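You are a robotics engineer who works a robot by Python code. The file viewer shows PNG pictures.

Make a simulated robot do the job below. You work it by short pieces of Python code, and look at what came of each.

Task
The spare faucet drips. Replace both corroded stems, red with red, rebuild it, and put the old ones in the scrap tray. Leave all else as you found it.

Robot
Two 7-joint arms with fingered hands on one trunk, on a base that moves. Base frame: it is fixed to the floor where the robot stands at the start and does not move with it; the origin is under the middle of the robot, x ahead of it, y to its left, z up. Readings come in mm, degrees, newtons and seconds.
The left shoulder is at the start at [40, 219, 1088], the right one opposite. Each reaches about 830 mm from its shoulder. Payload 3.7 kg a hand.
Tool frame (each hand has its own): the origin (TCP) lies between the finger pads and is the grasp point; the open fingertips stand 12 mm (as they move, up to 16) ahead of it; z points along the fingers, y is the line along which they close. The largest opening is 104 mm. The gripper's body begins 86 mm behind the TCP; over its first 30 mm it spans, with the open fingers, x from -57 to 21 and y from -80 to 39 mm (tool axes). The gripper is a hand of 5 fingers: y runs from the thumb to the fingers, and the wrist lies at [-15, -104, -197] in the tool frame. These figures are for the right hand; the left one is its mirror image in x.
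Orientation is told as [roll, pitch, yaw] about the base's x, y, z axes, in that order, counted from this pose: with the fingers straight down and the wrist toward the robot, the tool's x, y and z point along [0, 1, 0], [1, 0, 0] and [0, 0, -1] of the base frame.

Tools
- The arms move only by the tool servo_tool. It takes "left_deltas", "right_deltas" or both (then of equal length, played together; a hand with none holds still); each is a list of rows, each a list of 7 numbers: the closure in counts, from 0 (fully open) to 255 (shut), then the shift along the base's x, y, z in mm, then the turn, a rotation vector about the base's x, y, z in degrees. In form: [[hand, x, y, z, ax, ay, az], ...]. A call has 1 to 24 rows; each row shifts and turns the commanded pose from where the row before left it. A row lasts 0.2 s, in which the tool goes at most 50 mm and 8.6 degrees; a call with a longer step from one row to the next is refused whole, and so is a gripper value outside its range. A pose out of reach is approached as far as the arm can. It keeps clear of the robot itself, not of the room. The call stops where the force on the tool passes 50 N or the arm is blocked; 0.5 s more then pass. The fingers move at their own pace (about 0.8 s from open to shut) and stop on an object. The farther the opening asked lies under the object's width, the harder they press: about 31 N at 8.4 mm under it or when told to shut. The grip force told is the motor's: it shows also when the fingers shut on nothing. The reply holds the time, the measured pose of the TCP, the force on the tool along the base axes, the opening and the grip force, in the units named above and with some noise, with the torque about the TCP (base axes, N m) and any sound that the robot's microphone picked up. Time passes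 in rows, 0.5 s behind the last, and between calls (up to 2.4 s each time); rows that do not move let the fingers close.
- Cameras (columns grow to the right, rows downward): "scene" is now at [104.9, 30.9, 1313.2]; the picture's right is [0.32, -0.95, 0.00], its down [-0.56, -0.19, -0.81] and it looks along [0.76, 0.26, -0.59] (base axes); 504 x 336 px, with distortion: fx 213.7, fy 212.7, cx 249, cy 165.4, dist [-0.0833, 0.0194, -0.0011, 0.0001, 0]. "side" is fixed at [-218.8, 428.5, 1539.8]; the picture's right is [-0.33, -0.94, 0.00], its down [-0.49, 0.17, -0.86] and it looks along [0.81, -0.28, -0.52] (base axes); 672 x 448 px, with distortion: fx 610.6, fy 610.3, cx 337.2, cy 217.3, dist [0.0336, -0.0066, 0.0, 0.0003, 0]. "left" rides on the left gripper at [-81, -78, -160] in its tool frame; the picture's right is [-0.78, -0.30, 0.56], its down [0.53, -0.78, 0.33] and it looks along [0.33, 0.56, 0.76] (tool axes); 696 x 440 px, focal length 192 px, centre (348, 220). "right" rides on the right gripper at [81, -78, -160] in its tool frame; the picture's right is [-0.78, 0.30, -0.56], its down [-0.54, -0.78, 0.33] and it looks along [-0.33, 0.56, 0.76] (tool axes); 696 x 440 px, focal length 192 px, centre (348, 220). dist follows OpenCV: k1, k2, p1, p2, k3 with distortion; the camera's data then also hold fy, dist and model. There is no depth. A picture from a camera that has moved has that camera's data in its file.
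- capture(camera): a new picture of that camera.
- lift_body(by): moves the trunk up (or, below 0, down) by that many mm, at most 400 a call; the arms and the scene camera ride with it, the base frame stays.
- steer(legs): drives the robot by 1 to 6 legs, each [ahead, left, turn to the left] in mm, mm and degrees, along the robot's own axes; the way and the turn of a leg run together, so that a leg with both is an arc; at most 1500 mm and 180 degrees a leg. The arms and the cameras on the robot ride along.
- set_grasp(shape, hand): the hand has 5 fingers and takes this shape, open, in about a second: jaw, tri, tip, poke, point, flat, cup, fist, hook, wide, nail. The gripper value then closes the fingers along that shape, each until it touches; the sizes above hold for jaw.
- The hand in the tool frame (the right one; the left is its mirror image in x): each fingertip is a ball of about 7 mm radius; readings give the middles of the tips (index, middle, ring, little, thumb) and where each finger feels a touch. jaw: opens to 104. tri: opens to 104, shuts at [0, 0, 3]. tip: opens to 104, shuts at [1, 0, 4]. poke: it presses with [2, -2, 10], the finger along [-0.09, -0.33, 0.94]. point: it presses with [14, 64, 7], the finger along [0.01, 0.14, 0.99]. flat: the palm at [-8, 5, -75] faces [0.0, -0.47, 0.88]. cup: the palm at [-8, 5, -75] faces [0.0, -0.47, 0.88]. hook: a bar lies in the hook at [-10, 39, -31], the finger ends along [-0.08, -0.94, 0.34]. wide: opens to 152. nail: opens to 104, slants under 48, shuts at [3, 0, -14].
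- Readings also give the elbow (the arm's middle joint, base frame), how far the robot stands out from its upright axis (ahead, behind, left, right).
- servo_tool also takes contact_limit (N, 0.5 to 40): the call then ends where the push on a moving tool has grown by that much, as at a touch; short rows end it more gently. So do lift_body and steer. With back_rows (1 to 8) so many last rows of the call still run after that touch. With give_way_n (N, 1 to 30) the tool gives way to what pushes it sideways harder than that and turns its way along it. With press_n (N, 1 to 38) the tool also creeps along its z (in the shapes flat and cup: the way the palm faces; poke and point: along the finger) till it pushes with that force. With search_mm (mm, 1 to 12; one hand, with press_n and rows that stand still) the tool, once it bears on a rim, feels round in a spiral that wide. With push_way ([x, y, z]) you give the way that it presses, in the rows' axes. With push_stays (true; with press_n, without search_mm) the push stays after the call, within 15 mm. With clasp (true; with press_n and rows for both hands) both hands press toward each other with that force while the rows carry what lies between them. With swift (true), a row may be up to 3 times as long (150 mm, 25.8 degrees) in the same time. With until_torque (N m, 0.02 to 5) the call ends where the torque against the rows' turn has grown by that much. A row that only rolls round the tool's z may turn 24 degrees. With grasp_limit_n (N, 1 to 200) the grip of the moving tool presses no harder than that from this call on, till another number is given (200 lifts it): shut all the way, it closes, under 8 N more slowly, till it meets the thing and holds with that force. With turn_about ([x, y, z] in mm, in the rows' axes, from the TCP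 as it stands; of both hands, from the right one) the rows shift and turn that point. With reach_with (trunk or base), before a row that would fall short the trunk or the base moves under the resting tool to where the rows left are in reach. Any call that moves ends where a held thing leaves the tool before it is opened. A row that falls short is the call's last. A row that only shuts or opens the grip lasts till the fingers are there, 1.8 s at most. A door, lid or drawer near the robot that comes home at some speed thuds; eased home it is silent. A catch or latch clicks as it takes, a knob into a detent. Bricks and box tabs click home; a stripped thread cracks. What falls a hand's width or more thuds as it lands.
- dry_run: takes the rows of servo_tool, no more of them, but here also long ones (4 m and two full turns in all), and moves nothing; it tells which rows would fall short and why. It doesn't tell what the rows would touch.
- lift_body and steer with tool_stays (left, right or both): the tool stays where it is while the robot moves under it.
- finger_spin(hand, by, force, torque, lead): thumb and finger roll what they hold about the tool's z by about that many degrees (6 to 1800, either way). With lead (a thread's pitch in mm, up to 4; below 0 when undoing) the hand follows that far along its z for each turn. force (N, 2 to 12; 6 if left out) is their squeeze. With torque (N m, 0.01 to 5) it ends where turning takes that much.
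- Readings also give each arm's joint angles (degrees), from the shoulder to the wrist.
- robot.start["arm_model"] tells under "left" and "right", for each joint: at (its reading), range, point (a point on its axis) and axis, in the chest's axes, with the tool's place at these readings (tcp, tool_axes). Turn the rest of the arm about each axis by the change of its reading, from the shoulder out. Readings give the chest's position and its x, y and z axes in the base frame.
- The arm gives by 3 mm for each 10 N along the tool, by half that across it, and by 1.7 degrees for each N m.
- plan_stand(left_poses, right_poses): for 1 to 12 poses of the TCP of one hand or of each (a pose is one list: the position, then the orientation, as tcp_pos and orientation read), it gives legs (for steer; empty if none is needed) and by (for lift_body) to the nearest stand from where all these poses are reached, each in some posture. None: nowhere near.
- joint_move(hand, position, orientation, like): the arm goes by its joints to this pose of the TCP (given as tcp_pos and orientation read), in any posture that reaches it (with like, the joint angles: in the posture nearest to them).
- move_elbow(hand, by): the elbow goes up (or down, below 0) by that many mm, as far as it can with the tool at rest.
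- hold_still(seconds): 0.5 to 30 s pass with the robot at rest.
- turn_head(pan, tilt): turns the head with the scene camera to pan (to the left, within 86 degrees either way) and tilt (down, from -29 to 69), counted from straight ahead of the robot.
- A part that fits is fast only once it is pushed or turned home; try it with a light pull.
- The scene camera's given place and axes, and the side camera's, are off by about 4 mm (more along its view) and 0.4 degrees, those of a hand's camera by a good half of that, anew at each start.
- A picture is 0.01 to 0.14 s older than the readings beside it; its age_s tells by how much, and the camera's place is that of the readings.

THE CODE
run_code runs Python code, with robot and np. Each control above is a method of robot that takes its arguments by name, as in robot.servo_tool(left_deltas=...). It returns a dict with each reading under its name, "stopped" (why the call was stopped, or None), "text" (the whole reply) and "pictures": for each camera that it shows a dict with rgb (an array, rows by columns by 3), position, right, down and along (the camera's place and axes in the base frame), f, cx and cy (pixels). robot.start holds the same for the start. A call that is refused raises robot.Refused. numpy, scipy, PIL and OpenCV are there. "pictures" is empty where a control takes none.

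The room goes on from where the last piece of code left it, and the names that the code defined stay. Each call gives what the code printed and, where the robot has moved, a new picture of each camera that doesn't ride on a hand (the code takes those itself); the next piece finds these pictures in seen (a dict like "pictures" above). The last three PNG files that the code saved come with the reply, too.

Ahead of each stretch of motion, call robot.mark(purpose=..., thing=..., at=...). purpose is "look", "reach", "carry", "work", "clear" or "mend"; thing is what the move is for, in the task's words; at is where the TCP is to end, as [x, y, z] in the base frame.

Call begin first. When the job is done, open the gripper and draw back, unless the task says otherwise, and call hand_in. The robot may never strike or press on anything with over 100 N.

Request:
begin()

```text
The code runs in /workdir/runs/start0.
clock: 0.0
left_tcp_pos: [385.5, 421.8, 1207.2]
left_orientation: [0.0, 0.0, 0.0]
left_force: [-0.6, -0.4, -0.2]
left_torque: [-0.01, 0.01, 0.01]
left_finger_gap: 103.5
left_grasp_force: 0.0
left_shape: jaw
left_fingertips: [[-5.5, 58.0, 3.1], [10.6, 58.9, 4.3], [28.2, 59.5, 0.3], [43.2, 57.9, -19.1], [-0.1, -58.9, 2.0]]
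left_joint angles: [5.0, 117.4, 31.7, 91.8, 112.8, -86.1, 15.7]
left_elbow: [42.3, 497.8, 1243.5]
right_tcp_pos: [421.1, 67.3, 1156.1]
right_orientation: [0.0, 0.0, 0.0]
right_force: [-0.1, -0.3, -0.5]
right_torque: [-0.02, 0.0, -0.02]
right_finger_gap: 103.6
right_grasp_force: 0.1
right_shape: jaw
right_fingertips: [[5.6, 58.5, 3.0], [-11.1, 59.2, 4.7], [-27.9, 58.7, 0.1], [-43.7, 56.7, -18.7], [0.2, -59.4, 1.8]]
right_joint angles: [124.1, 5.5, -77.7, 87.5, -93.4, 101.8, -98.7]
right_elbow: [301.1, -230.8, 1269.3]
trunk travel left (down, up): [-325.0, 146.0]
robot x, y, heading: [-1.1, -0.3, 0.2]
stands out: [497.0, 387.0, 570.0, 289.0]
chest position: [-0.4, 1.9, 1086.8]
chest axes: [[1.0, 0.0, -0.0009], [0.0, 1.0, -0.0022], [0.0009, 0.0022, 1.0]]
head pan, tilt: [18.6, 36.3]
at 0 s; pictures: scene, side
```

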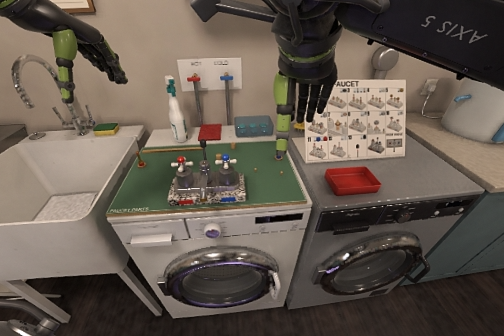

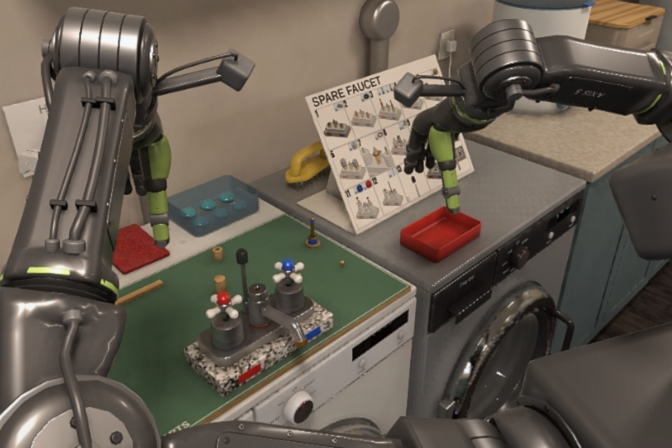

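```python
from PIL import Image
import cv2, json
def save(p,name,scale=2,crop=None):
    im=Image.fromarray(np.asarray(p['rgb']).astype(np.uint8))
    if crop: im=im.crop(crop)
    im=im.resize((int(im.width*scale),int(im.height*scale)),Image.LANCZOS)
    im.save(name)
print(robot.start.keys())
for k,v in robot.start['pictures'].items():
    print(k,{a:b for a,b in v.items() if a!='rgb'})
r=robot.capture(camera='left'); pl=r['pictures']['left']
print(r['text'])
r=robot.capture(camera='right'); pr=r['pictures']['right']
print(r['text'])
save(pl,'l.png',2);save(pr,'r.png',2)
save(robot.start['pictures']['side'],'s.png',5,(290,40,490,240))
print(robot.start['arm_model'])
```

```text
dict_keys(['stopped', 'text', 'clock', 'left_tcp_pos', 'left_orientation', 'left_force', 'left_torque', 'left_finger_gap', 'left_grasp_force', 'left_shape', 'left_fingertips', 'left_joint angles', 'left_elbow', 'right_tcp_pos', 'right_orientation', 'right_force', 'right_torque', 'right_finger_gap', 'right_grasp_force', 'right_shape', 'right_fingertips', 'right_joint angles', 'right_elbow', 'trunk travel left (down, up)', 'robot x, y, heading', 'stands out', 'chest position', 'chest axes', 'head pan, tilt', 'pictures', 'arm_model'])
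scene {'position': array([ 104.9,   30.9, 1313.2]), 'right': array([ 0.3183, -0.948 ,  0.0018]), 'down': array([-0.5615, -0.1901, -0.8054]), 'along': array([ 0.7638,  0.2554, -0.5928]), 'f': 213.7, 'cx': 249.0, 'cy': 165.4, 'fy': 212.7, 'dist': array([-0.0833,  0.0194, -0.0011,  0.0001,  0.    ]), 'model': 'radial', 'age_s': 0.043}
right {'position': array([ 342.7,  148.8, 1316.3]), 'right': array([ 0.2965, -0.7764,  0.5561]), 'down': array([-0.7773, -0.5346, -0.3319]), 'along': array([ 0.555 , -0.3338, -0.762 ]), 'f': 191.7, 'cx': 348.0, 'cy': 220.0, 'age_s': 0.018}
left {'position': array([ 307.7,  342.9, 1367.1]), 'right': array([-0.2962, -0.7775, -0.5547]), 'down': array([-0.7772,  0.5338, -0.3331]), 'along': array([ 0.5552,  0.3325, -0.7624]), 'f': 191.7, 'cx': 348.0, 'cy': 220.0, 'age_s': 0.026}
side {'position': array([-218.8,  428.5, 1539.8]), 'right': array([-0.3294, -0.9442,  0.    ]), 'down': array([-0.4884,  0.1704, -0.8558]), 'along': array([ 0.8081, -0.2819, -0.5173]), 'f': 610.6, 'cx': 337.2, 'cy': 217.3, 'fy': 610.3, 'dist': array([ 0.0336, -0.0066,  0.    ,  0.0003,  0.    ]), 'model': 'radial', 'age_s': 0.084}
taken
taken
{'left': {'at': [4.99, 117.38, 31.67, 91.83, 112.83, -86.09, 15.69], 'range': [[-66.0, 170.0], [-23.0, 147.0], [-147.0, 147.0], [2.0, 144.0], [-164.0, 164.0], [-115.0, 115.0], [-172.0, 172.0]], 'point': [[39.1, 148.3, 0.9], [39.1, 216.8, 1.1], [35.2, 301.2, 44.9], [42.4, 493.3, 157.8], [117.8, 485.5, 216.4], [278.6, 431.5, 320.6], [311.8, 431.7, 276.7]], 'axis': [[0.0, -1.0, -0.0022], [0.9961, -0.0002, 0.0878], [0.0404, -0.887, -0.4601], [0.5893, 0.393, -0.7059], [-0.8078, 0.2709, -0.5236], [-0.2152, -0.9624, -0.1658], [-0.6025, -0.0028, 0.7981]], 'slides': [False, False, False, False, False, False, False], 'tcp': [383.3, 417.2, 123.4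], 'tool_axes': [[-0.0006, 1.0, 0.003], [1.0, 0.0006, 0.0009], [0.0009, 0.003, -1.0]]}, 'right': {'at': [124.13, 5.52, -77.75, 87.46, -93.45, 101.76, -98.67], 'range': [[-66.0, 170.0], [-23.0, 147.0], [-147.0, 147.0], [2.0, 144.0], [-164.0, 164.0], [-115.0, 115.0], [-172.0, 172.0]], 'point': [[39.1, -153.0, 0.3], [39.1, -221.5, 0.1], [117.4, -230.8, 53.3], [299.5, -232.9, 182.1], [315.5, -145.1, 216.9], [314.5, 47.4, 267.7], [347.6, 47.5, 223.8]], 'axis': [[0.0, -1.0, -0.0022], [0.5618, 0.0018, -0.8273], [0.8234, -0.0973, 0.559], [-0.5659, -0.2129, 0.7965], [-0.0049, 0.9669, 0.255], [-0.7889, 0.153, -0.5952], [0.6026, 0.0027, -0.7981]], 'slides': [False, False, False, False, False, False, False], 'tcp': [419.1, 63.1, 70.6], 'tool_axes': [[0.0001, 1.0, 0.0035], [1.0, -0.0001, 0.0009], [0.0009, 0.0035, -1.0]]}}
at 0 s; pictures: l.png, r.png, s.png
```

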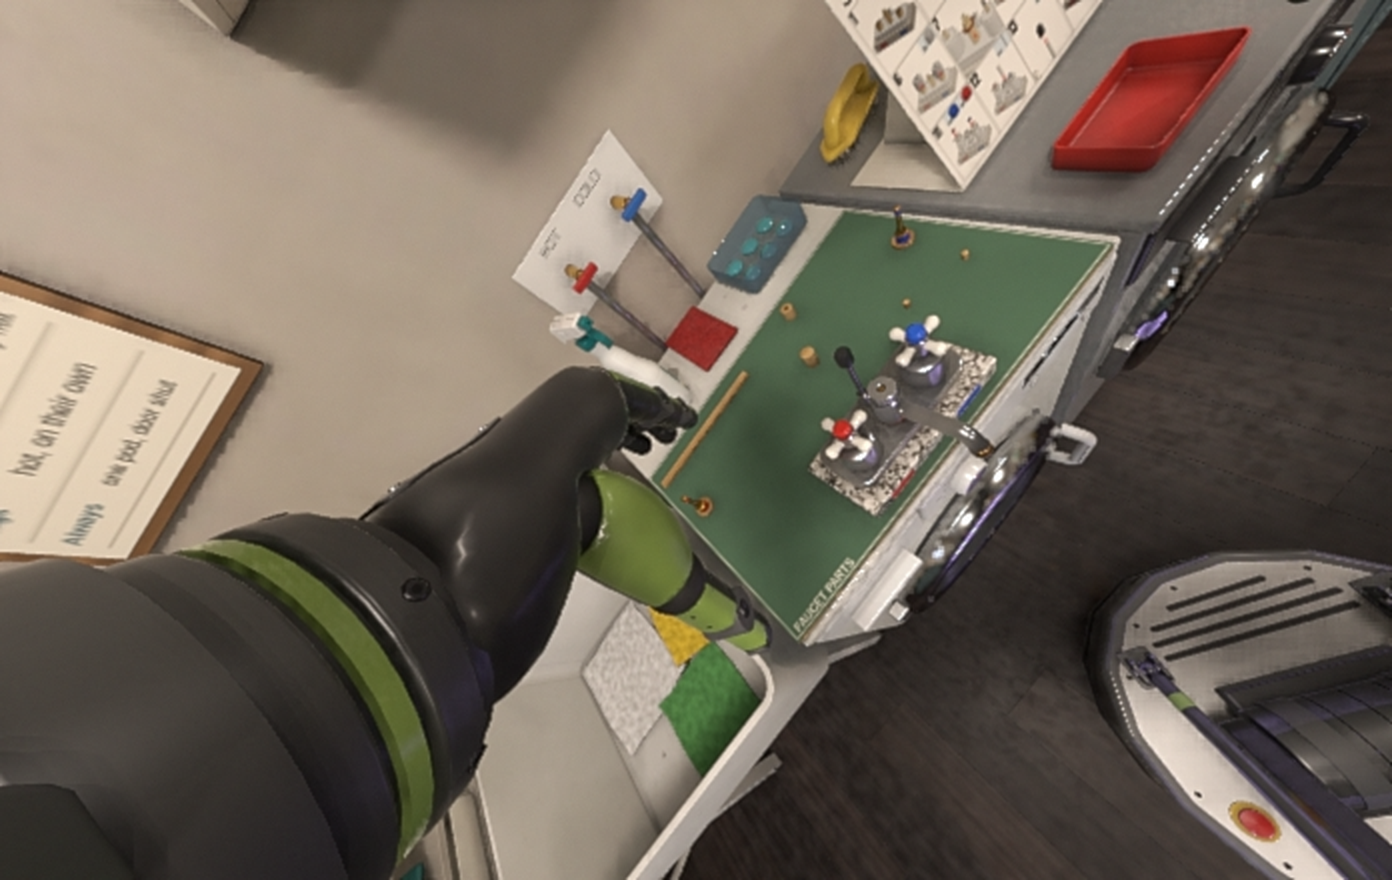

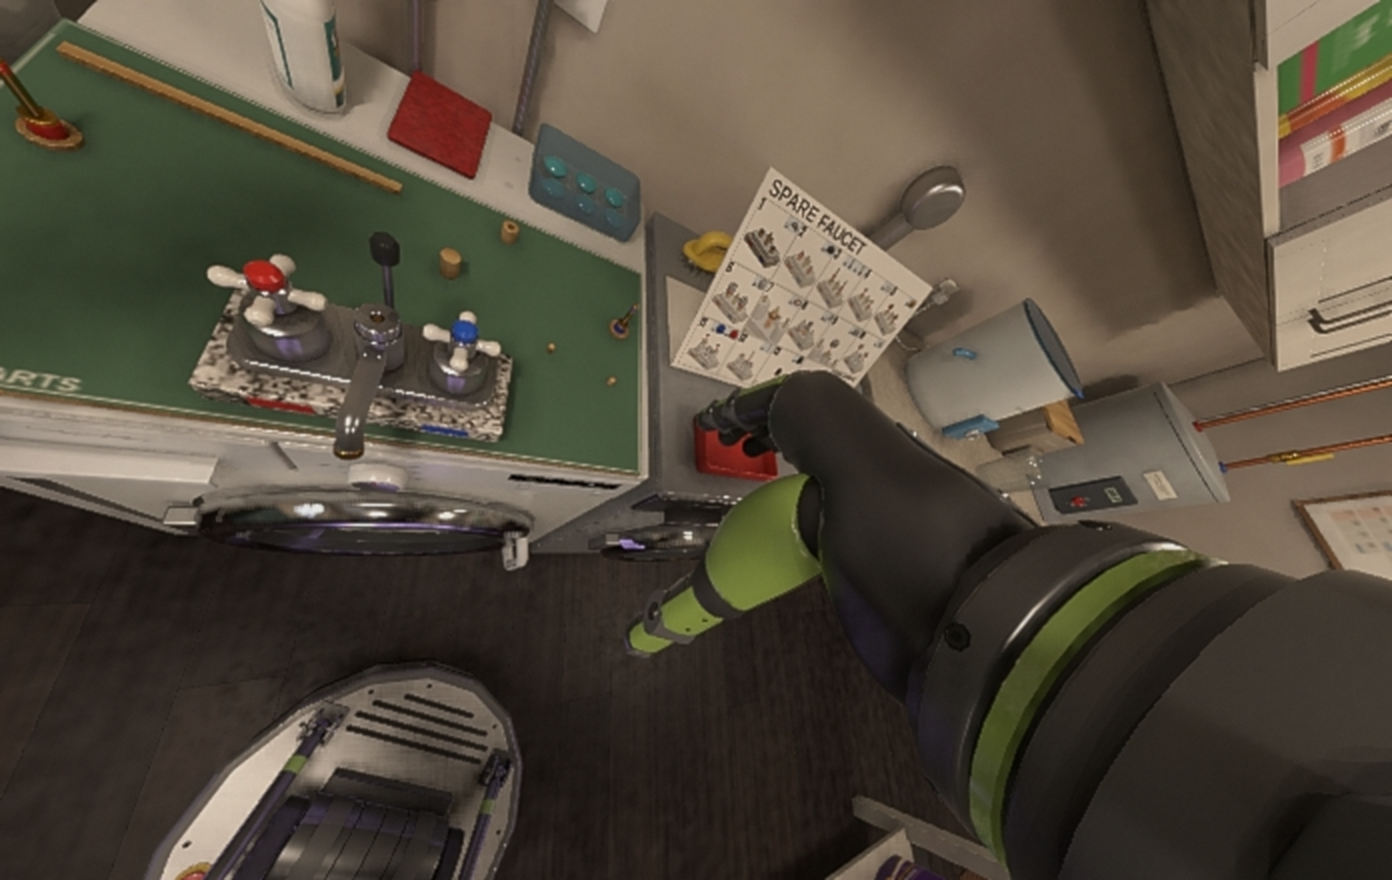

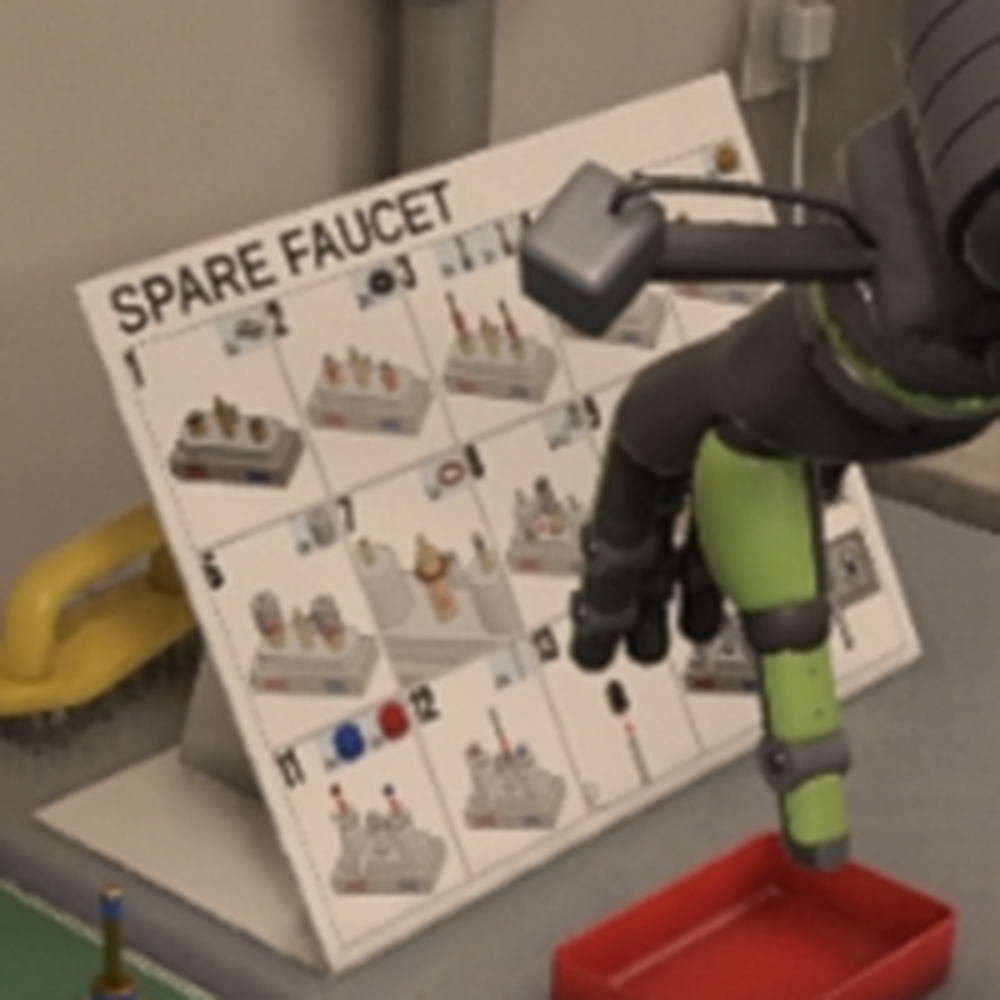

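```python
from scipy.spatial.transform import Rotation as Rot
S0=robot.start['pictures']
def K_(p):
    return np.array([[p['f'],0,p['cx']],[0,p.get('fy',p['f']),p['cy']],[0,0,1.]]), np.array(p.get('dist',np.zeros(5)),float)
def Rc(p): return np.array([p['right'],p['down'],p['along']],float)
def proj(p,X):
    X=np.atleast_2d(np.array(X,float)); K,d=K_(p)
    c=(X-np.array(p['position']))@Rc(p).T
    x=c[:,0]/c[:,2];y=c[:,1]/c[:,2];r2=x*x+y*y
    k=1+d[0]*r2+d[1]*r2**2+d[4]*r2**3
    xd=x*k+2*d[2]*x*y+d[3]*(r2+2*x*x); yd=y*k+d[2]*(r2+2*y*y)+2*d[3]*x*y
    return np.stack([K[0,0]*xd+K[0,2],K[1,1]*yd+K[1,2]],1)
def ray(p,uv):
    K,d=K_(p)
    n=cv2.undistortPointsIter(np.array(uv,float).reshape(1,1,2),K,d,None,None,(3,50,1e-9)).ravel()
    v=np.array([n[0],n[1],1])@Rc(p); return np.array(p['position'],float),v/np.linalg.norm(v)
def onz(p,uv,z):
    o,v=ray(p,uv); return o+v*(z-o[2])/v[2]
def tri(*obs):
    A=np.zeros((3,3));b=np.zeros(3)
    for p,uv in obs:
        o,v=ray(p,uv);M=np.eye(3)-np.outer(v,v);A+=M;b+=M@o
    X=np.linalg.solve(A,b)
    return X.round(1),[ (proj(p,X)[0]-np.array(uv)).round(1).tolist() for p,uv in obs]
def zoom(p,box,scale,name=None,grid=10,marks=None):
    from PIL import ImageDraw
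    im=Image.fromarray(np.asarray(p['rgb']).astype(np.uint8)).crop(box)
    im=im.resize((int(im.width*scale),int(im.height*scale)),Image.BICUBIC)
    d=ImageDraw.Draw(im)
    if grid:
        for x in range(-(-box[0]//grid)*grid,box[2],grid):
            X=(x-box[0]+.5)*scale; d.line([X,0,X,8],fill='yellow'); d.text((X+2,8),str(x),fill='yellow')
        for y in range(-(-box[1]//grid)*grid,box[3],grid):
            Y=(y-box[1]+.5)*scale; d.line([0,Y,8,Y],fill='yellow'); d.text((10,Y-4),str(y),fill='yellow')
    if marks is not None:
        for u,v in proj(p,marks):
            X=(u-box[0]+.5)*scale;Y=(v-box[1]+.5)*scale
            d.line([X-4,Y,X+4,Y],fill='cyan');d.line([X,Y-4,X,Y+4],fill='cyan')
    if name: im.save(name)
    return im
zoom(S0['side'],(170,200,370,400),6,'a.png')
zoom(pr,(80,90,330,240),5.5,'b.png')
zoom(pl,(330,90,520,270),6,'c.png')
```

```text
at 0 s; pictures: a.png, b.png, c.png
```

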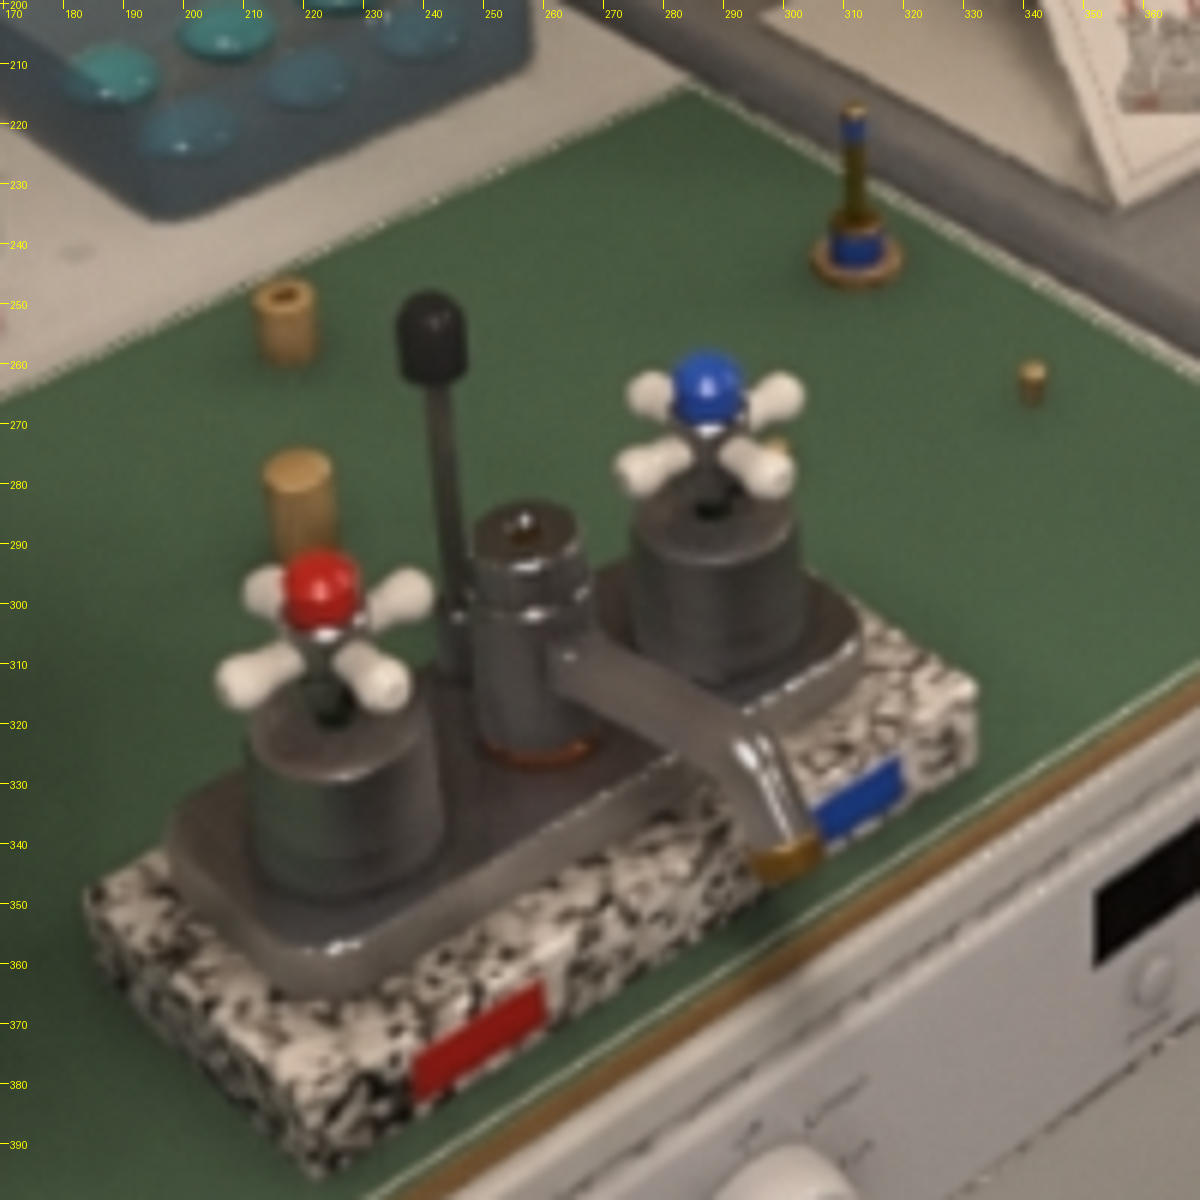

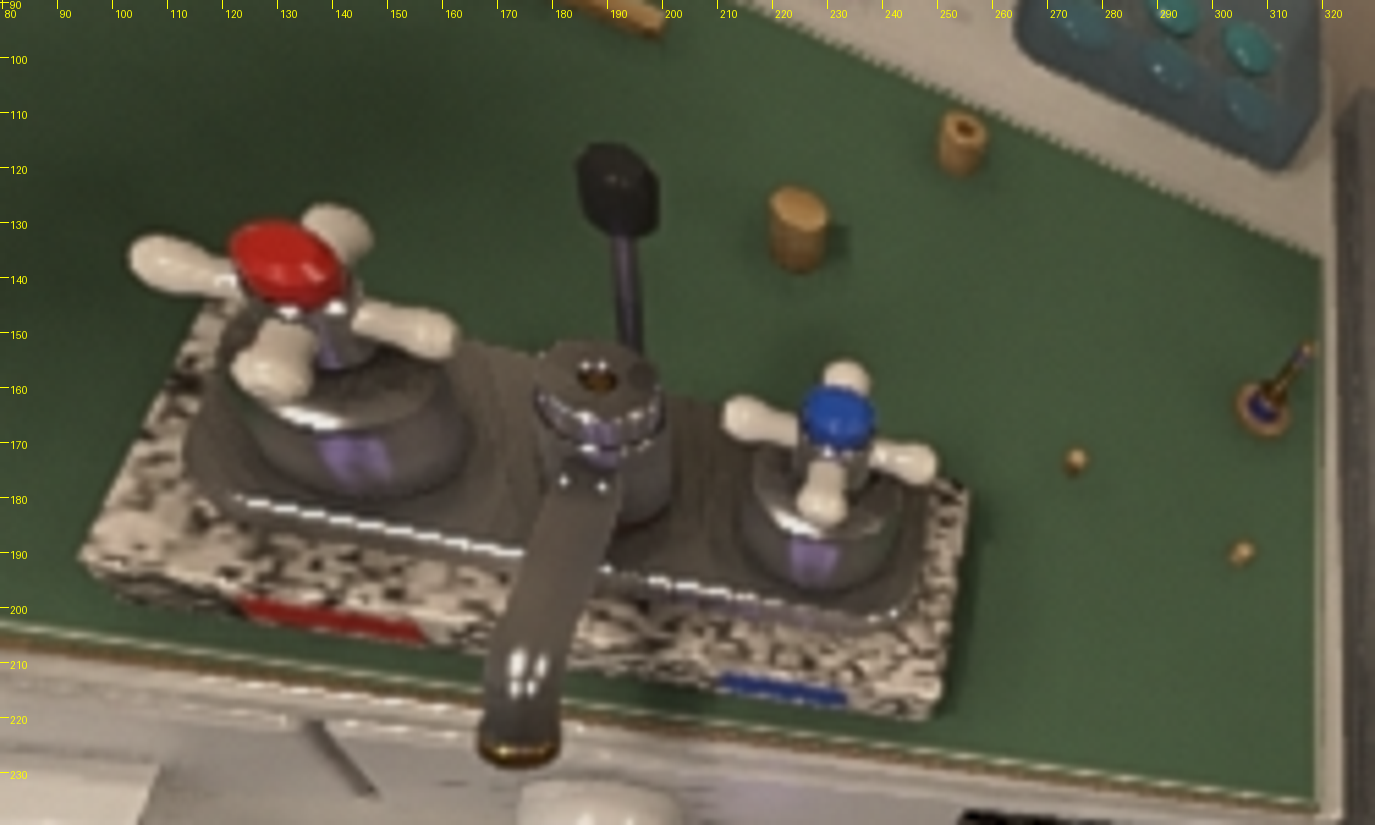

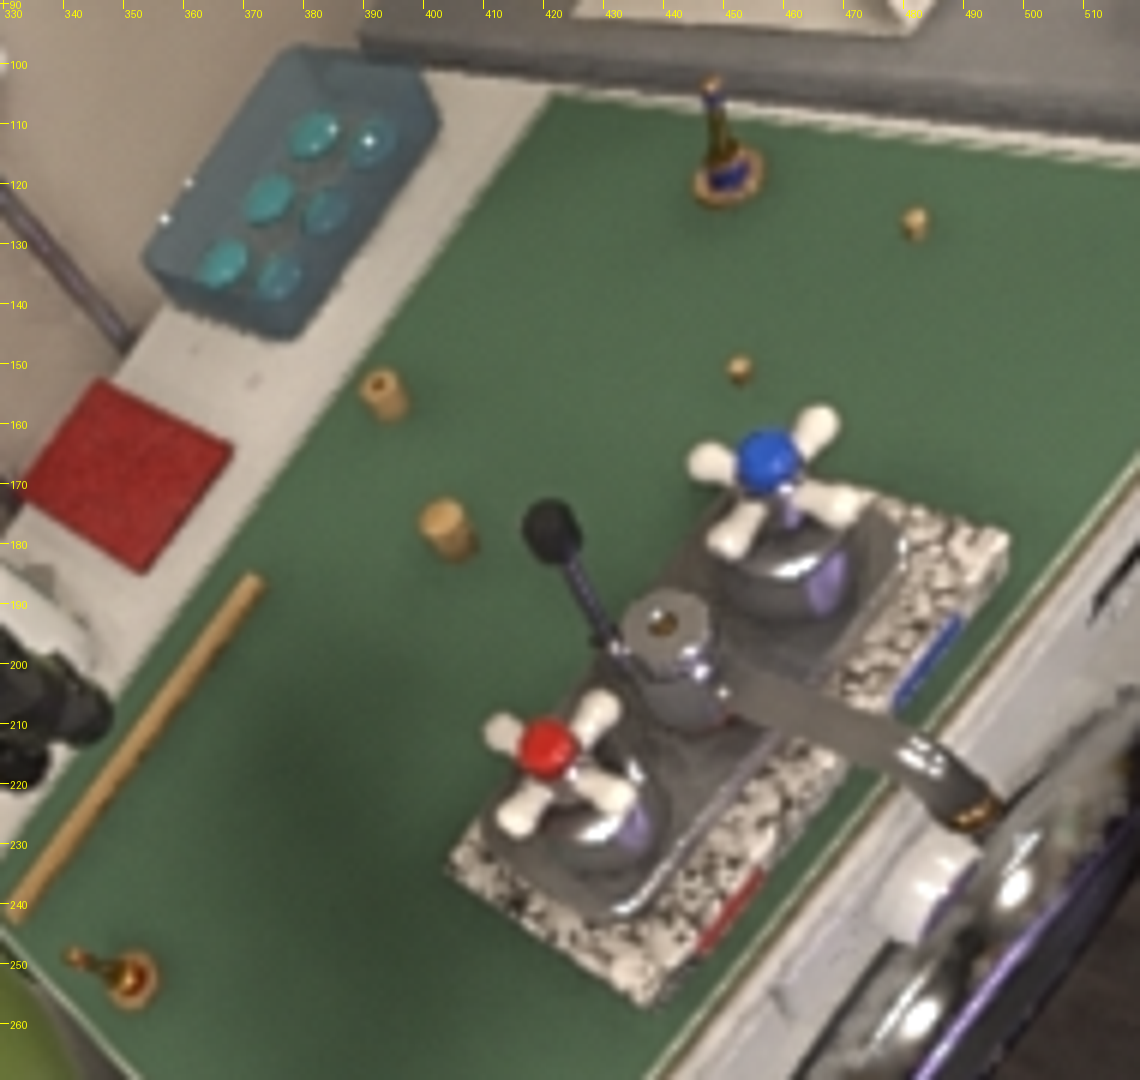

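```python
sd=S0['side'];sc=S0['scene']
print('redcap',tri((sd,(223,297.5)),(pr,(131.5,137.5)),(pl,(420.5,214))))
print('bluecap',tri((sd,(287.3,264)),(pr,(232,165.5)),(pl,(457.3,166))))
print('knob',tri((sd,(241.3,256)),(pr,(191.8,124)),(pl,(421.3,178))))
print('nut top',tri((sd,(257,287.5)),(pr,(188,157.7)),(pl,(440,193.3))))
print('bluestem top',tri((sd,(311.5,217.5)),(pr,(317,153)),(pl,(448,103.3))))
print('bluestem base',tri((sd,(312,243)),(pr,(309.3,164)),(pl,(450.7,118.7))))
print('peg hole top',tri((sd,(217,248.5)),(pr,(254.7,113)),(pl,(392.5,153.5))))
print('peg big top',tri((sd,(219,277.5)),(pr,(224.5,127.5)),(pl,(403.3,176))))
print('peg s1 top',tri((sd,(341.5,261)),(pr,(305.6,189.5)),(pl,(481.8,125.7))))
print('peg s2 top',tri((sd,(299,274)),(pr,(275,172.7)),(pl,(452.5,150.5))))
print('mat corner far right',tri((sd,(283.5,214)),(pr,(320,136.5)),(pl,(421.5,105))))
print('red stem base',tri((pr,(24,64.5)),(pl,(351.3,252.5))))
print('stone corner FR top',tri((sd,(332,314)),(pr,(251,216)),(pl,(497,179))))
print('stone corner FL top',tri((sd,(221,385)),(pr,(94,190)),(pl,(436,255))))
print('board TL',tri((sd,(305.5,97)),(pr,(385.5,84))))
print('board BL',tri((sd,(356.5,234)),(pr,(335.5,182)),(pl,(481,94.5))))
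print('board TR',tri((sd,(434.5,54.5)),(pr,(466,144))))
print('board BR',tri((sd,(474,170.5)),(sc,(405,157))))
zoom(sc,(100,60,420,230),4.5,'a.png',grid=20)
zoom(pr,(325,75,485,215),8,'b.png')
zoom(pl,(400,0,640,110),6,'c.png')
```

```text
redcap (array([491.4, 353.6, 985.3]), [[1.0, -0.5], [1.3, -0.4], [-0.5, 1.2]])
bluecap (array([540.8, 243.9, 985.2]), [[1.2, -0.5], [0.4, -0.6], [-0.6, 1.2]])
knob (array([ 547.6,  313. , 1011.8]), [[1.2, -0.5], [0.7, -0.2], [-0.7, 1.1]])
nut top (array([516.4, 298.9, 971.4]), [[1.0, -0.6], [0.7, -0.2], [-0.7, 1.1]])
bluestem top (array([761.8, 137.5, 922.8]), [[1.0, -0.4], [0.3, -0.6], [-0.3, 1.3]])
bluestem base (array([768.6, 136. , 859.4]), [[0.9, -0.8], [0.3, -0.2], [-0.5, 1.3]])
peg hole top (array([778.6, 324.3, 880.9]), [[0.6, -0.6], [0.6, -0.2], [-0.2, 1.0]])
peg big top (array([672.6, 337.2, 889. ]), [[1.0, -0.4], [0.5, -0.1], [-0.5, 0.8]])
peg s1 top (array([672.4, 107.5, 871.6]), [[0.7, -0.5], [0.3, -0.5], [-0.2, 1.1]])
peg s2 top (array([660.6, 195.1, 870.8]), [[0.5, -0.6], [0.4, -0.2], [-0.2, 0.9]])
mat corner far right (array([908.1, 157.1, 852.7]), [[1.4, -0.6], [0.1, -0.2], [-0.7, 1.1]])
red stem base (array([556.3, 587.4, 872. ]), [[0.6, -0.6], [0.2, 0.3]])
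stone corner FR top (array([519. , 178.4, 883.6]), [[1.1, -0.4], [0.0, -0.2], [-0.7, 0.6]])
stone corner FL top (array([429. , 378.8, 882.6]), [[-0.0, -1.9], [3.4, 0.7], [-0.5, 1.9]])
board TL (array([ 935.4,   94.7, 1103.2]), [[-0.0, -0.2], [-0.1, 0.1]])
board BL (array([782.9,  35.6, 850.3]), [[0.3, -0.5], [0.2, -0.2], [-0.2, 0.9]])
board TR (array([1078.8, -272. , 1114.3]), [[0.5, 0.3], [-0.0, -0.4]])
board BR (array([ 989.2, -363.5,  832.8]), [[-0.0, -0.1], [-0.0, 0.0]])
at 0 s; pictures: a.png, b.png, c.png
```

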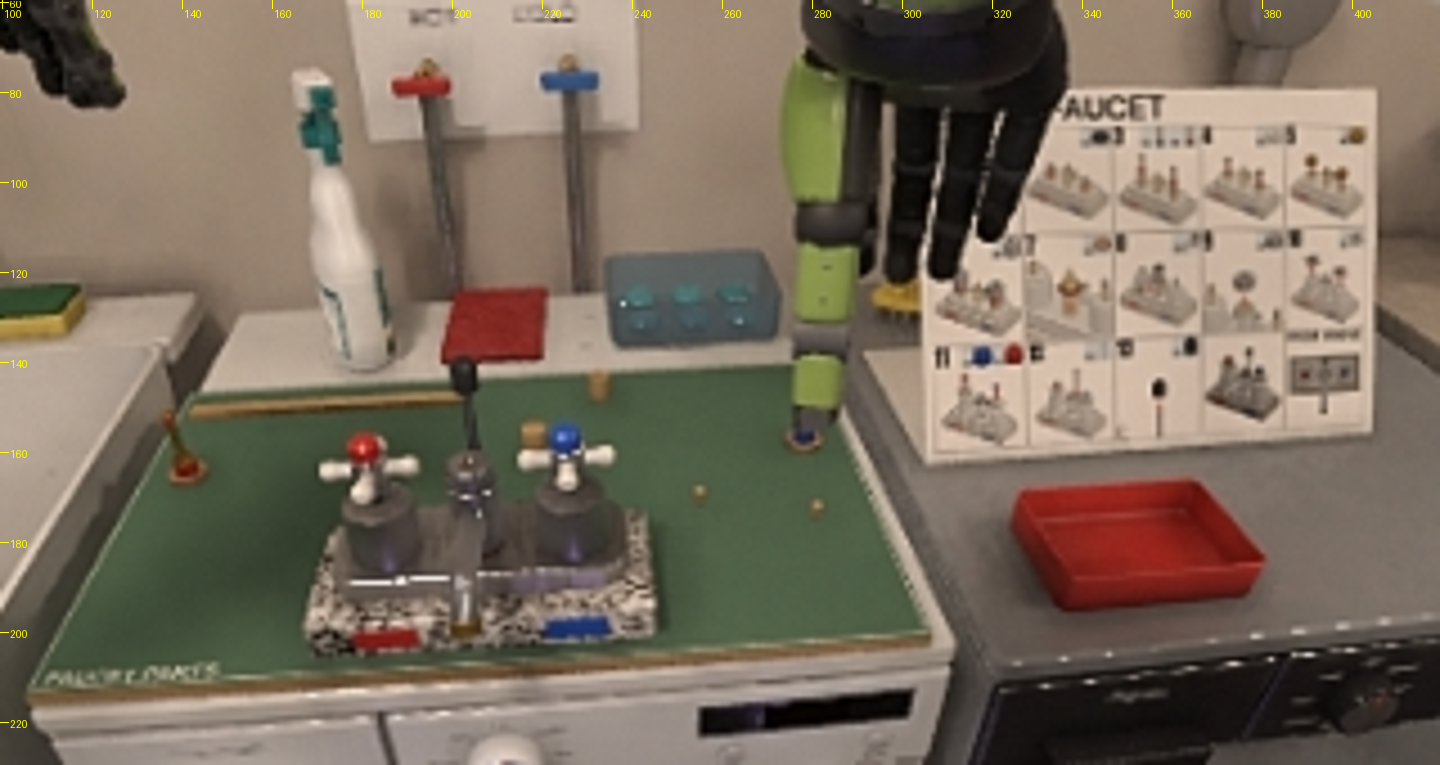

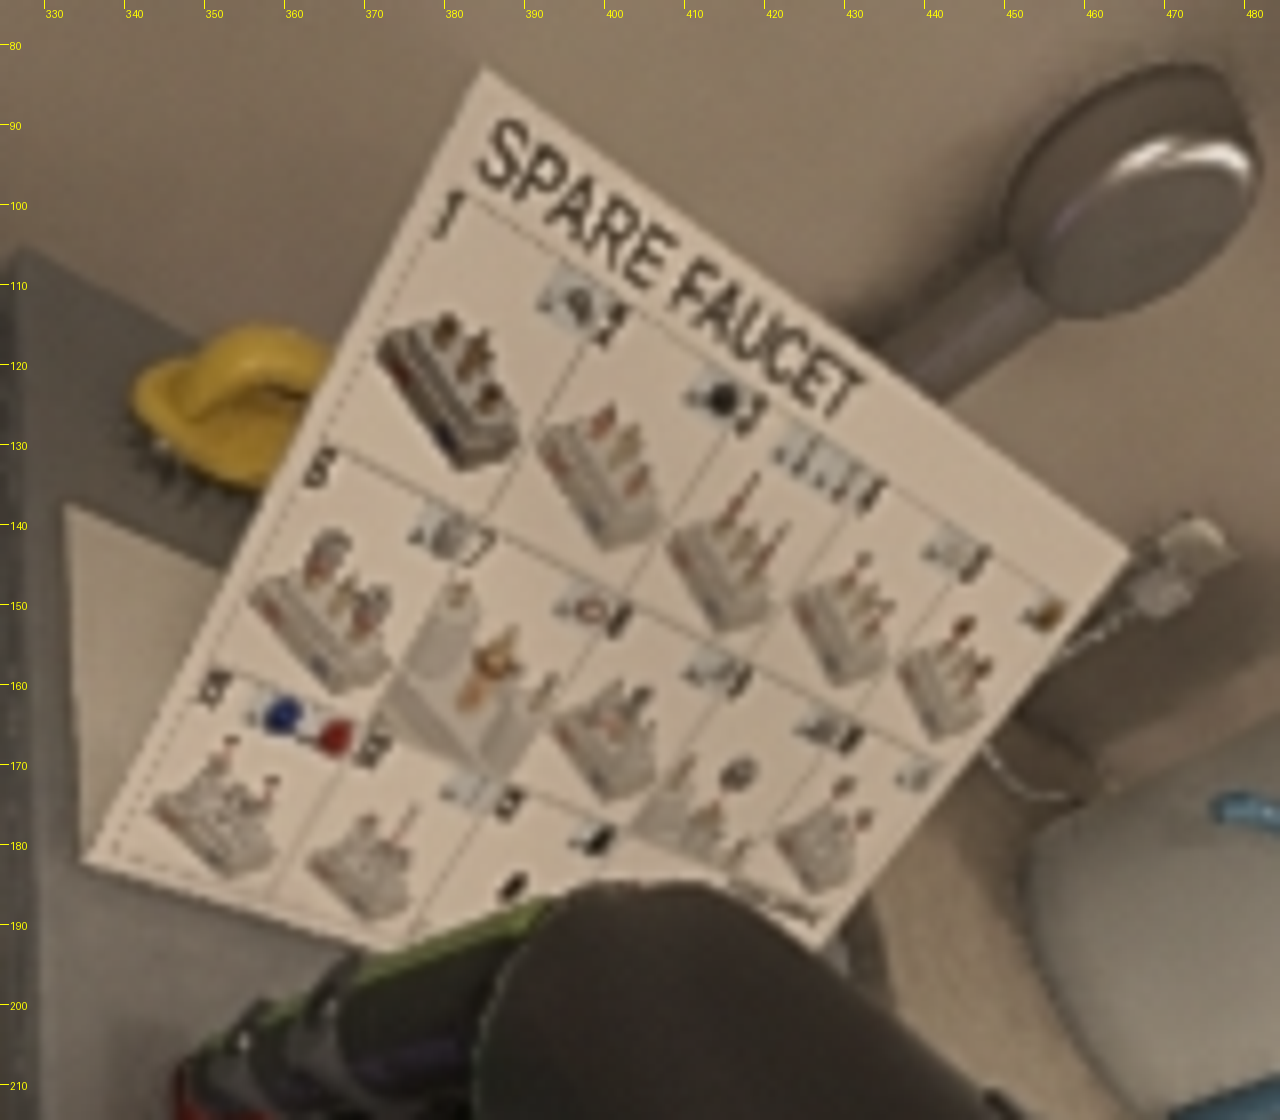

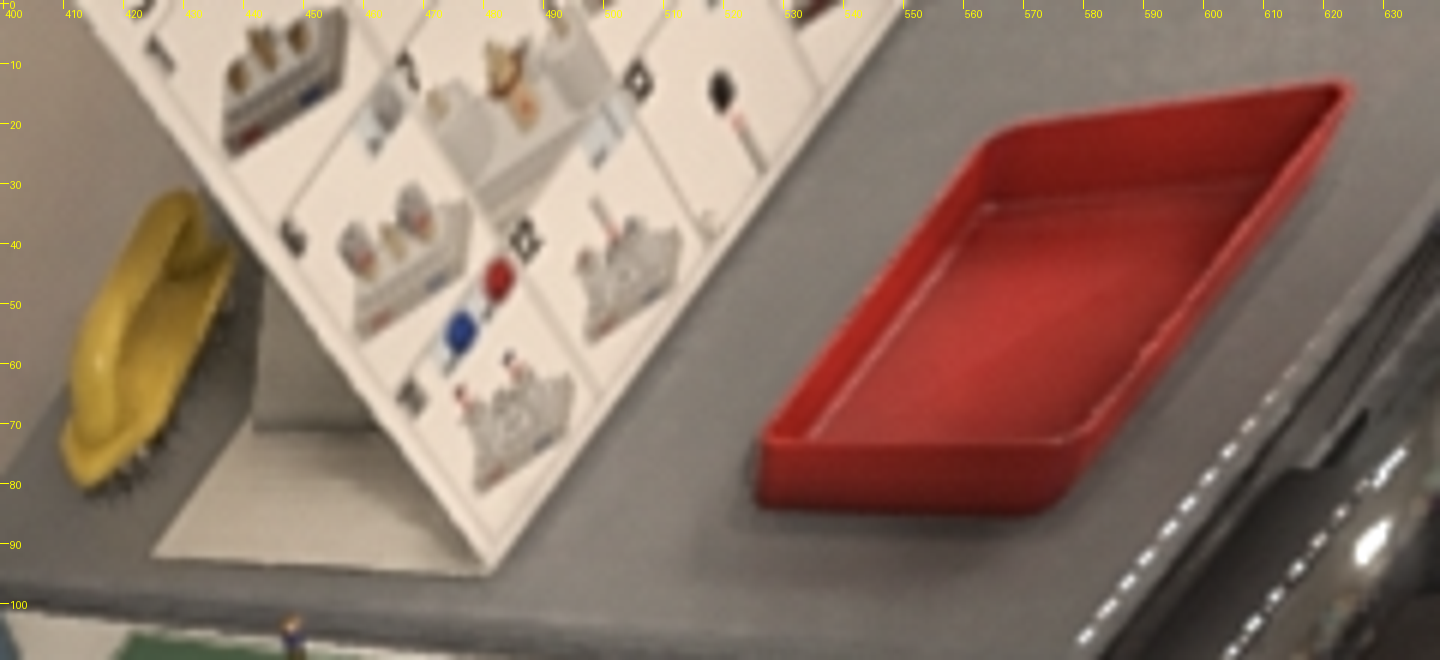

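```python
F=np.array([516.2,298.8,0]); ang=24.2
A_=np.array([np.cos(np.radians(ang)),np.sin(np.radians(ang)),0]); L_=np.array([-A_[1],A_[0],0]); Z_=np.array([0,0,1.])
def W(a,l,z): return F+a*A_+l*L_+z*Z_
def M(X): d=np.array(X,float)-F; return np.array([d@A_,d@L_,d[2]]).round(1)
for n,o in dict(trayNL=((sd,(437,253)),(pl,(579,73))),trayFL=((sd,(401,234)),(pl,(526,73))),trayNR=((sd,(481,223)),(pl,(624,13))),trayFR=((sd,(446,206.5)),(pl,(565,22))),
   doorhandle=((pr,(257,280)),(pl,(544,224)),(sc,(277,297))),matNR=((sd,(414,287)),(pr,(319,235)),(pl,(558,119))),matNL=((sc,(106,213)),(pl,(400,320))),
   ).items():
    X,e=tri(*o); print(n,X,M(X),e)
for uv in [(205,331),(250,345),(258,385),(130,360)]:
    print([onz(pr,uv,z).round() for z in (150,250,330)])
for uv in [(545,330),(570,288),(620,276)]:
    print([onz(pl,uv,z).round() for z in (150,250,330)])
def pose(a,l,z,yaw=0): return [*W(a,l,z).tolist(),0,0,ang+yaw]
r=robot.plan_stand(left_poses=[pose(0,60,990),pose(0,60,920),pose(155,246,900),pose(0,60,1080),pose(100,150,865)],right_poses=[pose(0,-60,990),pose(0,-60,920),pose(160,-250,900),pose(0,-60,1080),pose(-20,-470,900),pose(0,60,940),pose(89,-154,865)])
print(r)
```

```text
trayNL [639.3 -78.  872.5] [ -42.2 -394.1  872.5] [[1.4, -1.7], [-1.9, 2.4]]
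trayFL [737.9 -46.9 862.3] [  60.5 -406.2  862.3] [[1.2, -1.4], [-1.2, 1.8]]
trayNR [ 699.3 -207.8  878.2] [ -40.7 -537.1  878.2] [[0.7, -1.2], [-1.3, 1.9]]
trayFR [ 789.8 -174.7  872.7] [  55.5 -544.   872.7] [[0.3, -0.5], [-0.4, 0.7]]
doorhandle [471.4  35.3 426.9] [-148.9 -222.   426.9] [[1.3, 2.3], [-2.5, 1.9], [0.4, -2.3]]
matNR [578.6   5.8 855.6] [ -63.2 -292.8  855.6] [[-2.2, -1.8], [1.8, 1.7], [-1.6, 2.5]]
matNL [339.2 527.1 867.7] [-67.9 280.8 867.7] [[0.2, -0.1], [-0.0, 0.2]]
[array([244.,  94., 150.]), array([252.,  99., 250.]), array([259., 103., 330.])]
[array([ 247., -115.,  150.]), array([255., -92., 250.]), array([262., -74., 330.])]
[array([ 117., -234.,  150.]), array([ 136., -201.,  250.]), array([ 152., -175.,  330.])]
[array([ 93., 262., 150.]), array([115., 252., 250.]), array([132., 244., 330.])]
[array([152., 215., 150.]), array([165., 225., 250.]), array([175., 234., 330.])]
[array([257.,  40., 150.]), array([261.,  65., 250.]), array([264.,  85., 330.])]
[array([ 240., -111.,  150.]), array([245., -74., 250.]), array([250., -44., 330.])]
{'stopped': None, 'text': 'legs: [[150.0, 75.0, 0.0], [0.0, 0.0, 15.0]]\nby: 0.0', 'legs': [[150.0, 75.0, 0.0], [0.0, 0.0, 15.0]], 'by': 0.0, 'pictures': {}}
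at 0 s; pictures: scene, side
```

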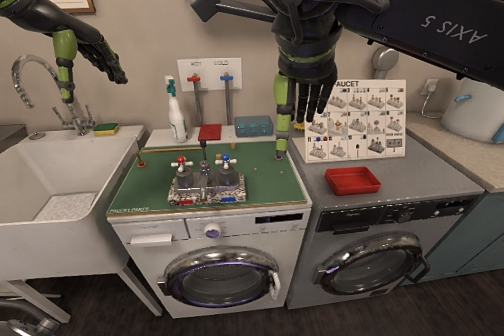

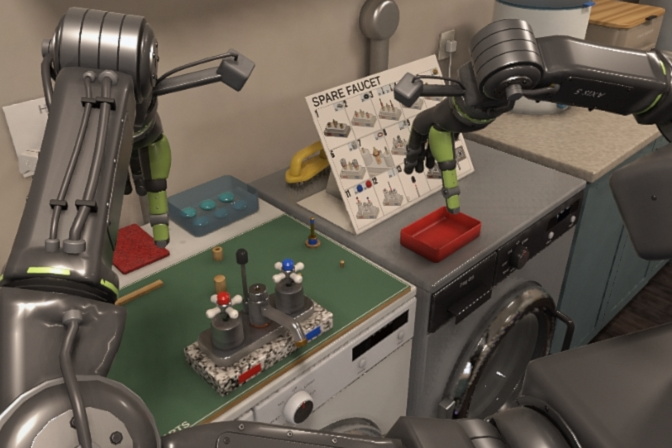

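```python
from scipy.optimize import least_squares
AM=robot.start['arm_model']
R0=np.array([[0,1,0],[1,0,0],[0,0,-1.]]).T   # columns: tool x,y,z in base
def Rtool(o): return Rot.from_euler('xyz',o,degrees=True).as_matrix()@R0
def ori(R): return Rot.from_matrix(R@R0.T).as_euler('xyz',degrees=True)
def fk(h,q,allp=False):
    m=AM[h];R=np.eye(3);t=np.zeros(3);P=[]
    for i in range(7):
        p=np.array(m['point'][i]);ax=np.array(m['axis'][i]);ax=ax/np.linalg.norm(ax)
        P.append(R@p+t)
        Ri=Rot.from_rotvec(ax*np.radians(q[i]-m['at'][i])).as_matrix()
        t=t+R@(p-Ri@p);R=R@Ri
    T=R@np.array(m['tcp'])+t;RT=R@np.array(m['tool_axes']).T
    return (T,RT,P) if allp else (T,RT)
def ik(h,p,R,q0,w=0.02):
    rg=np.array(AM[h]['range']);mid=rg.mean(1);hw=(rg[:,1]-rg[:,0])/2
    def f(q):
        T,RT=fk(h,q)
        return np.r_[T-p,Rot.from_matrix(RT@R.T).as_rotvec()*200,2*((q-mid)/hw)**3]
    s=least_squares(f,np.clip(q0,rg[:,0]+1,rg[:,1]-1),bounds=(rg[:,0],rg[:,1]),max_nfev=60)
    return s.x,np.linalg.norm(s.fun[:6])
def test(D,l0,zc,pts):
    for h,a,l,z,yaw in pts:
        q,e=ik(h,np.array([a+D,l-l0,z-zc]),Rtool([0,0,yaw]),np.array(AM[h]['at']))
        print(h,(a,l,z,yaw),q.round(),round(e,1),'elbow',fk(h,q,1)[2][3].round())
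pts=[('right',0,-60,990,0),('right',0,-60,920,0),('right',0,-60,1070,0),('right',160,-250,900,0),('right',0,-470,900,0),('right',0,60,940,0),('right',0,-60,940,45),('right',89,-154,865,0),('left',0,60,990,0),('left',155,246,900,0),('left',64,-239,865,-30),('left',89,-154,865,-30)]
for D,zc in((470,1087),(470,1180)):
    print(D,zc);test(D,-20,zc,pts)
```

```text
470 1087
right (0, -60, 990, 0) [ 117.   25. -102.  111. -104.   79.  -92.] 0.0 elbow [ 303. -340.  131.]
right (0, -60, 920, 0) [ 108.   25. -105.  114. -115.   77.  -86.] 0.0 elbow [ 321. -339.   89.]
right (0, -60, 1070, 0) [ 125.   25.  -98.  104.  -94.   82. -101.] 0.0 elbow [ 283. -336.  169.]
right (160, -250, 900, 0) [  96.   42.  -97.   82. -112.   60. -132.] 0.0 elbow [ 288. -417.   22.]
right (0, -470, 900, 0) [  70.   86.  -67.  104. -103.   58. -159.] 0.0 elbow [  81. -536.   -7.]
right (0, 60, 940, 0) [ 111.    3. -104.   96. -107.   78.  -83.] 0.0 elbow [ 336. -220.  112.]
right (0, -60, 940, 45) [ 100.   37.  -93.  110. -100.   58. -147.] 0.0 elbow [ 300. -398.   46.]
right (89, -154, 865, 0) [  94.   37. -100.  100. -123.   67. -108.] 0.0 elbow [ 303. -397.   16.]
left (0, 60, 990, 0) [-59. 147.  74. 115.  77. -75.  85.] 0.1 elbow [279. 373. 138.]
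left (155, 246, 900, 0) [-62. 142.  44.  82.  89. -39.  48.] 0.0 elbow [273. 402. 111.]
left (64, -239, 865, -30) [-66. 147.  61. 115.  49. -23.  84.] 229.7 elbow [295. 375. 105.]
left (89, -154, 865, -30) [-66. 147.  58. 111.  54. -24.  76.] 170.4 elbow [295. 375. 104.]
470 1180
right (0, -60, 990, 0) [ 105.   25. -106.  114. -119.   77.  -85.] 0.0 elbow [ 326. -338.   73.]
right (0, -60, 920, 0) [  95.   24. -108.  113. -130.   76.  -81.] 0.0 elbow [ 335. -335.   21.]
right (0, -60, 1070, 0) [ 116.   25. -102.  112. -106.   78.  -91.] 0.0 elbow [ 307. -340.  124.]
right (160, -250, 900, 0) [  86.   40.  -99.   80. -120.   52. -127.] 0.0 elbow [ 292. -412.  -21.]
right (0, -470, 900, 0) [  61.   84.  -74.  102. -111.   44. -154.] 0.0 elbow [  87. -535.  -21.]
right (0, 60, 940, 0) [  99.    2. -108.   96. -121.   77.  -78.] 0.0 elbow [ 354. -215.   44.]
right (0, -60, 940, 45) [  93.   37. -102.  110. -114.   49. -141.] 0.0 elbow [ 305. -395.    8.]
right (89, -154, 865, 0) [  82.   36. -101.   96. -135.   62. -103.] 0.0 elbow [ 306. -390.  -40.]
left (0, 60, 990, 0) [-66. 147.  64. 119.  62. -66.  95.] 7.8 elbow [295. 374. 106.]
left (155, 246, 900, 0) [-66. 147.  31.  83.  77. -22.  66.] 10.7 elbow [294. 381.  96.]
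left (64, -239, 865, -30) [-66. 147.  53. 117.  36. -20.  95.] 266.6 elbow [295. 376. 102.]
left (89, -154, 865, -30) [-66. 147.  49. 113.  38. -20.  91.] 209.4 elbow [295. 377. 101.]
at 0 s; pictures: none, as the robot has not moved
```

```python
tgt=W(-470,-20,0)
th=np.radians(ang-0.2); d=tgt[:2]-np.array([-1.1,-0.3])
c,s=np.cos(-th/2-np.radians(.2)),np.sin(-th/2-np.radians(.2))
leg=np.array([c*d[0]-s*d[1],s*d[0]+c*d[1]])*(th/2)/np.sin(th/2)
print(leg)
robot.mark(purpose='reach',thing='spare faucet',at=W(-49,47,1156).tolist())
r=robot.steer(legs=[[float(leg[0]),float(leg[1]),float(np.degrees(th))]])
print(r['text'])
```

```text
[114.08558175  66.22845342]
clock: 2.1
left_tcp_pos: [274.8, 631.8, 1208.1]
left_orientation: [-0.2, 0.2, 23.9]
left_force: [0.2, -0.3, -0.1]
left_torque: [-0.01, 0.01, 0.01]
left_finger_gap: 103.5
left_grasp_force: 0.1
left_shape: jaw
left_fingertips: [[-5.5, 58.0, 3.1], [10.6, 58.9, 4.3], [28.2, 59.5, 0.3], [43.2, 57.9, -19.1], [-0.1, -58.9, 2.0]]
left_joint angles: [5.0, 117.3, 31.6, 91.7, 112.9, -86.2, 15.7]
left_elbow: [-68.1, 561.0, 1242.4]
right_tcp_pos: [452.3, 322.3, 1155.9]
right_orientation: [-0.2, 0.1, 24.0]
right_force: [0.2, 0.7, -0.7]
right_torque: [-0.02, -0.02, 0.0]
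right_finger_gap: 103.6
right_grasp_force: 0.1
right_shape: jaw
right_fingertips: [[5.6, 58.5, 3.0], [-11.1, 59.2, 4.7], [-27.9, 58.7, 0.1], [-43.7, 56.7, -18.7], [0.2, -59.4, 1.8]]
right_joint angles: [124.1, 5.4, -77.8, 87.2, -93.5, 101.8, -98.8]
right_elbow: [462.9, 3.4, 1268.2]
trunk travel left (down, up): [-325.0, 146.0]
robot x, y, heading: [93.5, 85.2, 24.0]
stands out: [498.0, 387.0, 571.0, 287.0]
chest position: [94.4, 92.5, 1087.3]
chest axes: [[0.9136, 0.4066, -0.0014], [-0.4066, 0.9136, -0.0029], [0.0001, 0.0032, 1.0]]
head pan, tilt: [18.6, 36.3]
at 2 s; pictures: scene, side
```

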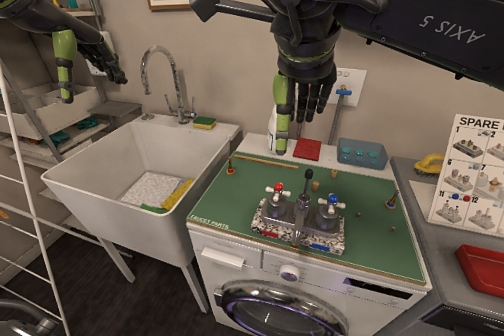

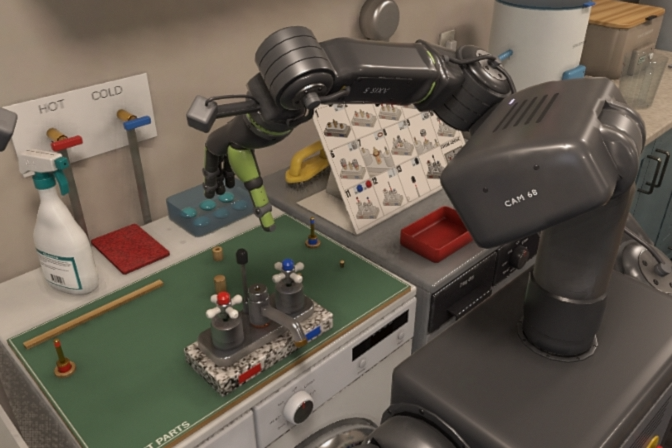

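```python
ST=r
S1=dict(seen)
def cap(c): return robot.capture(camera=c)['pictures'][c]
pl1=cap('left');pr1=cap('right')
save(pl1,'l.png',2);save(pr1,'r.png',2)
from matplotlib.path import Path
```

```text
Traceback (most recent call last):
  File "code7", line 7, in <module>
    from matplotlib.path import Path
ModuleNotFoundError: No module named 'matplotlib'
at 2 s; pictures: l.png, r.png
```

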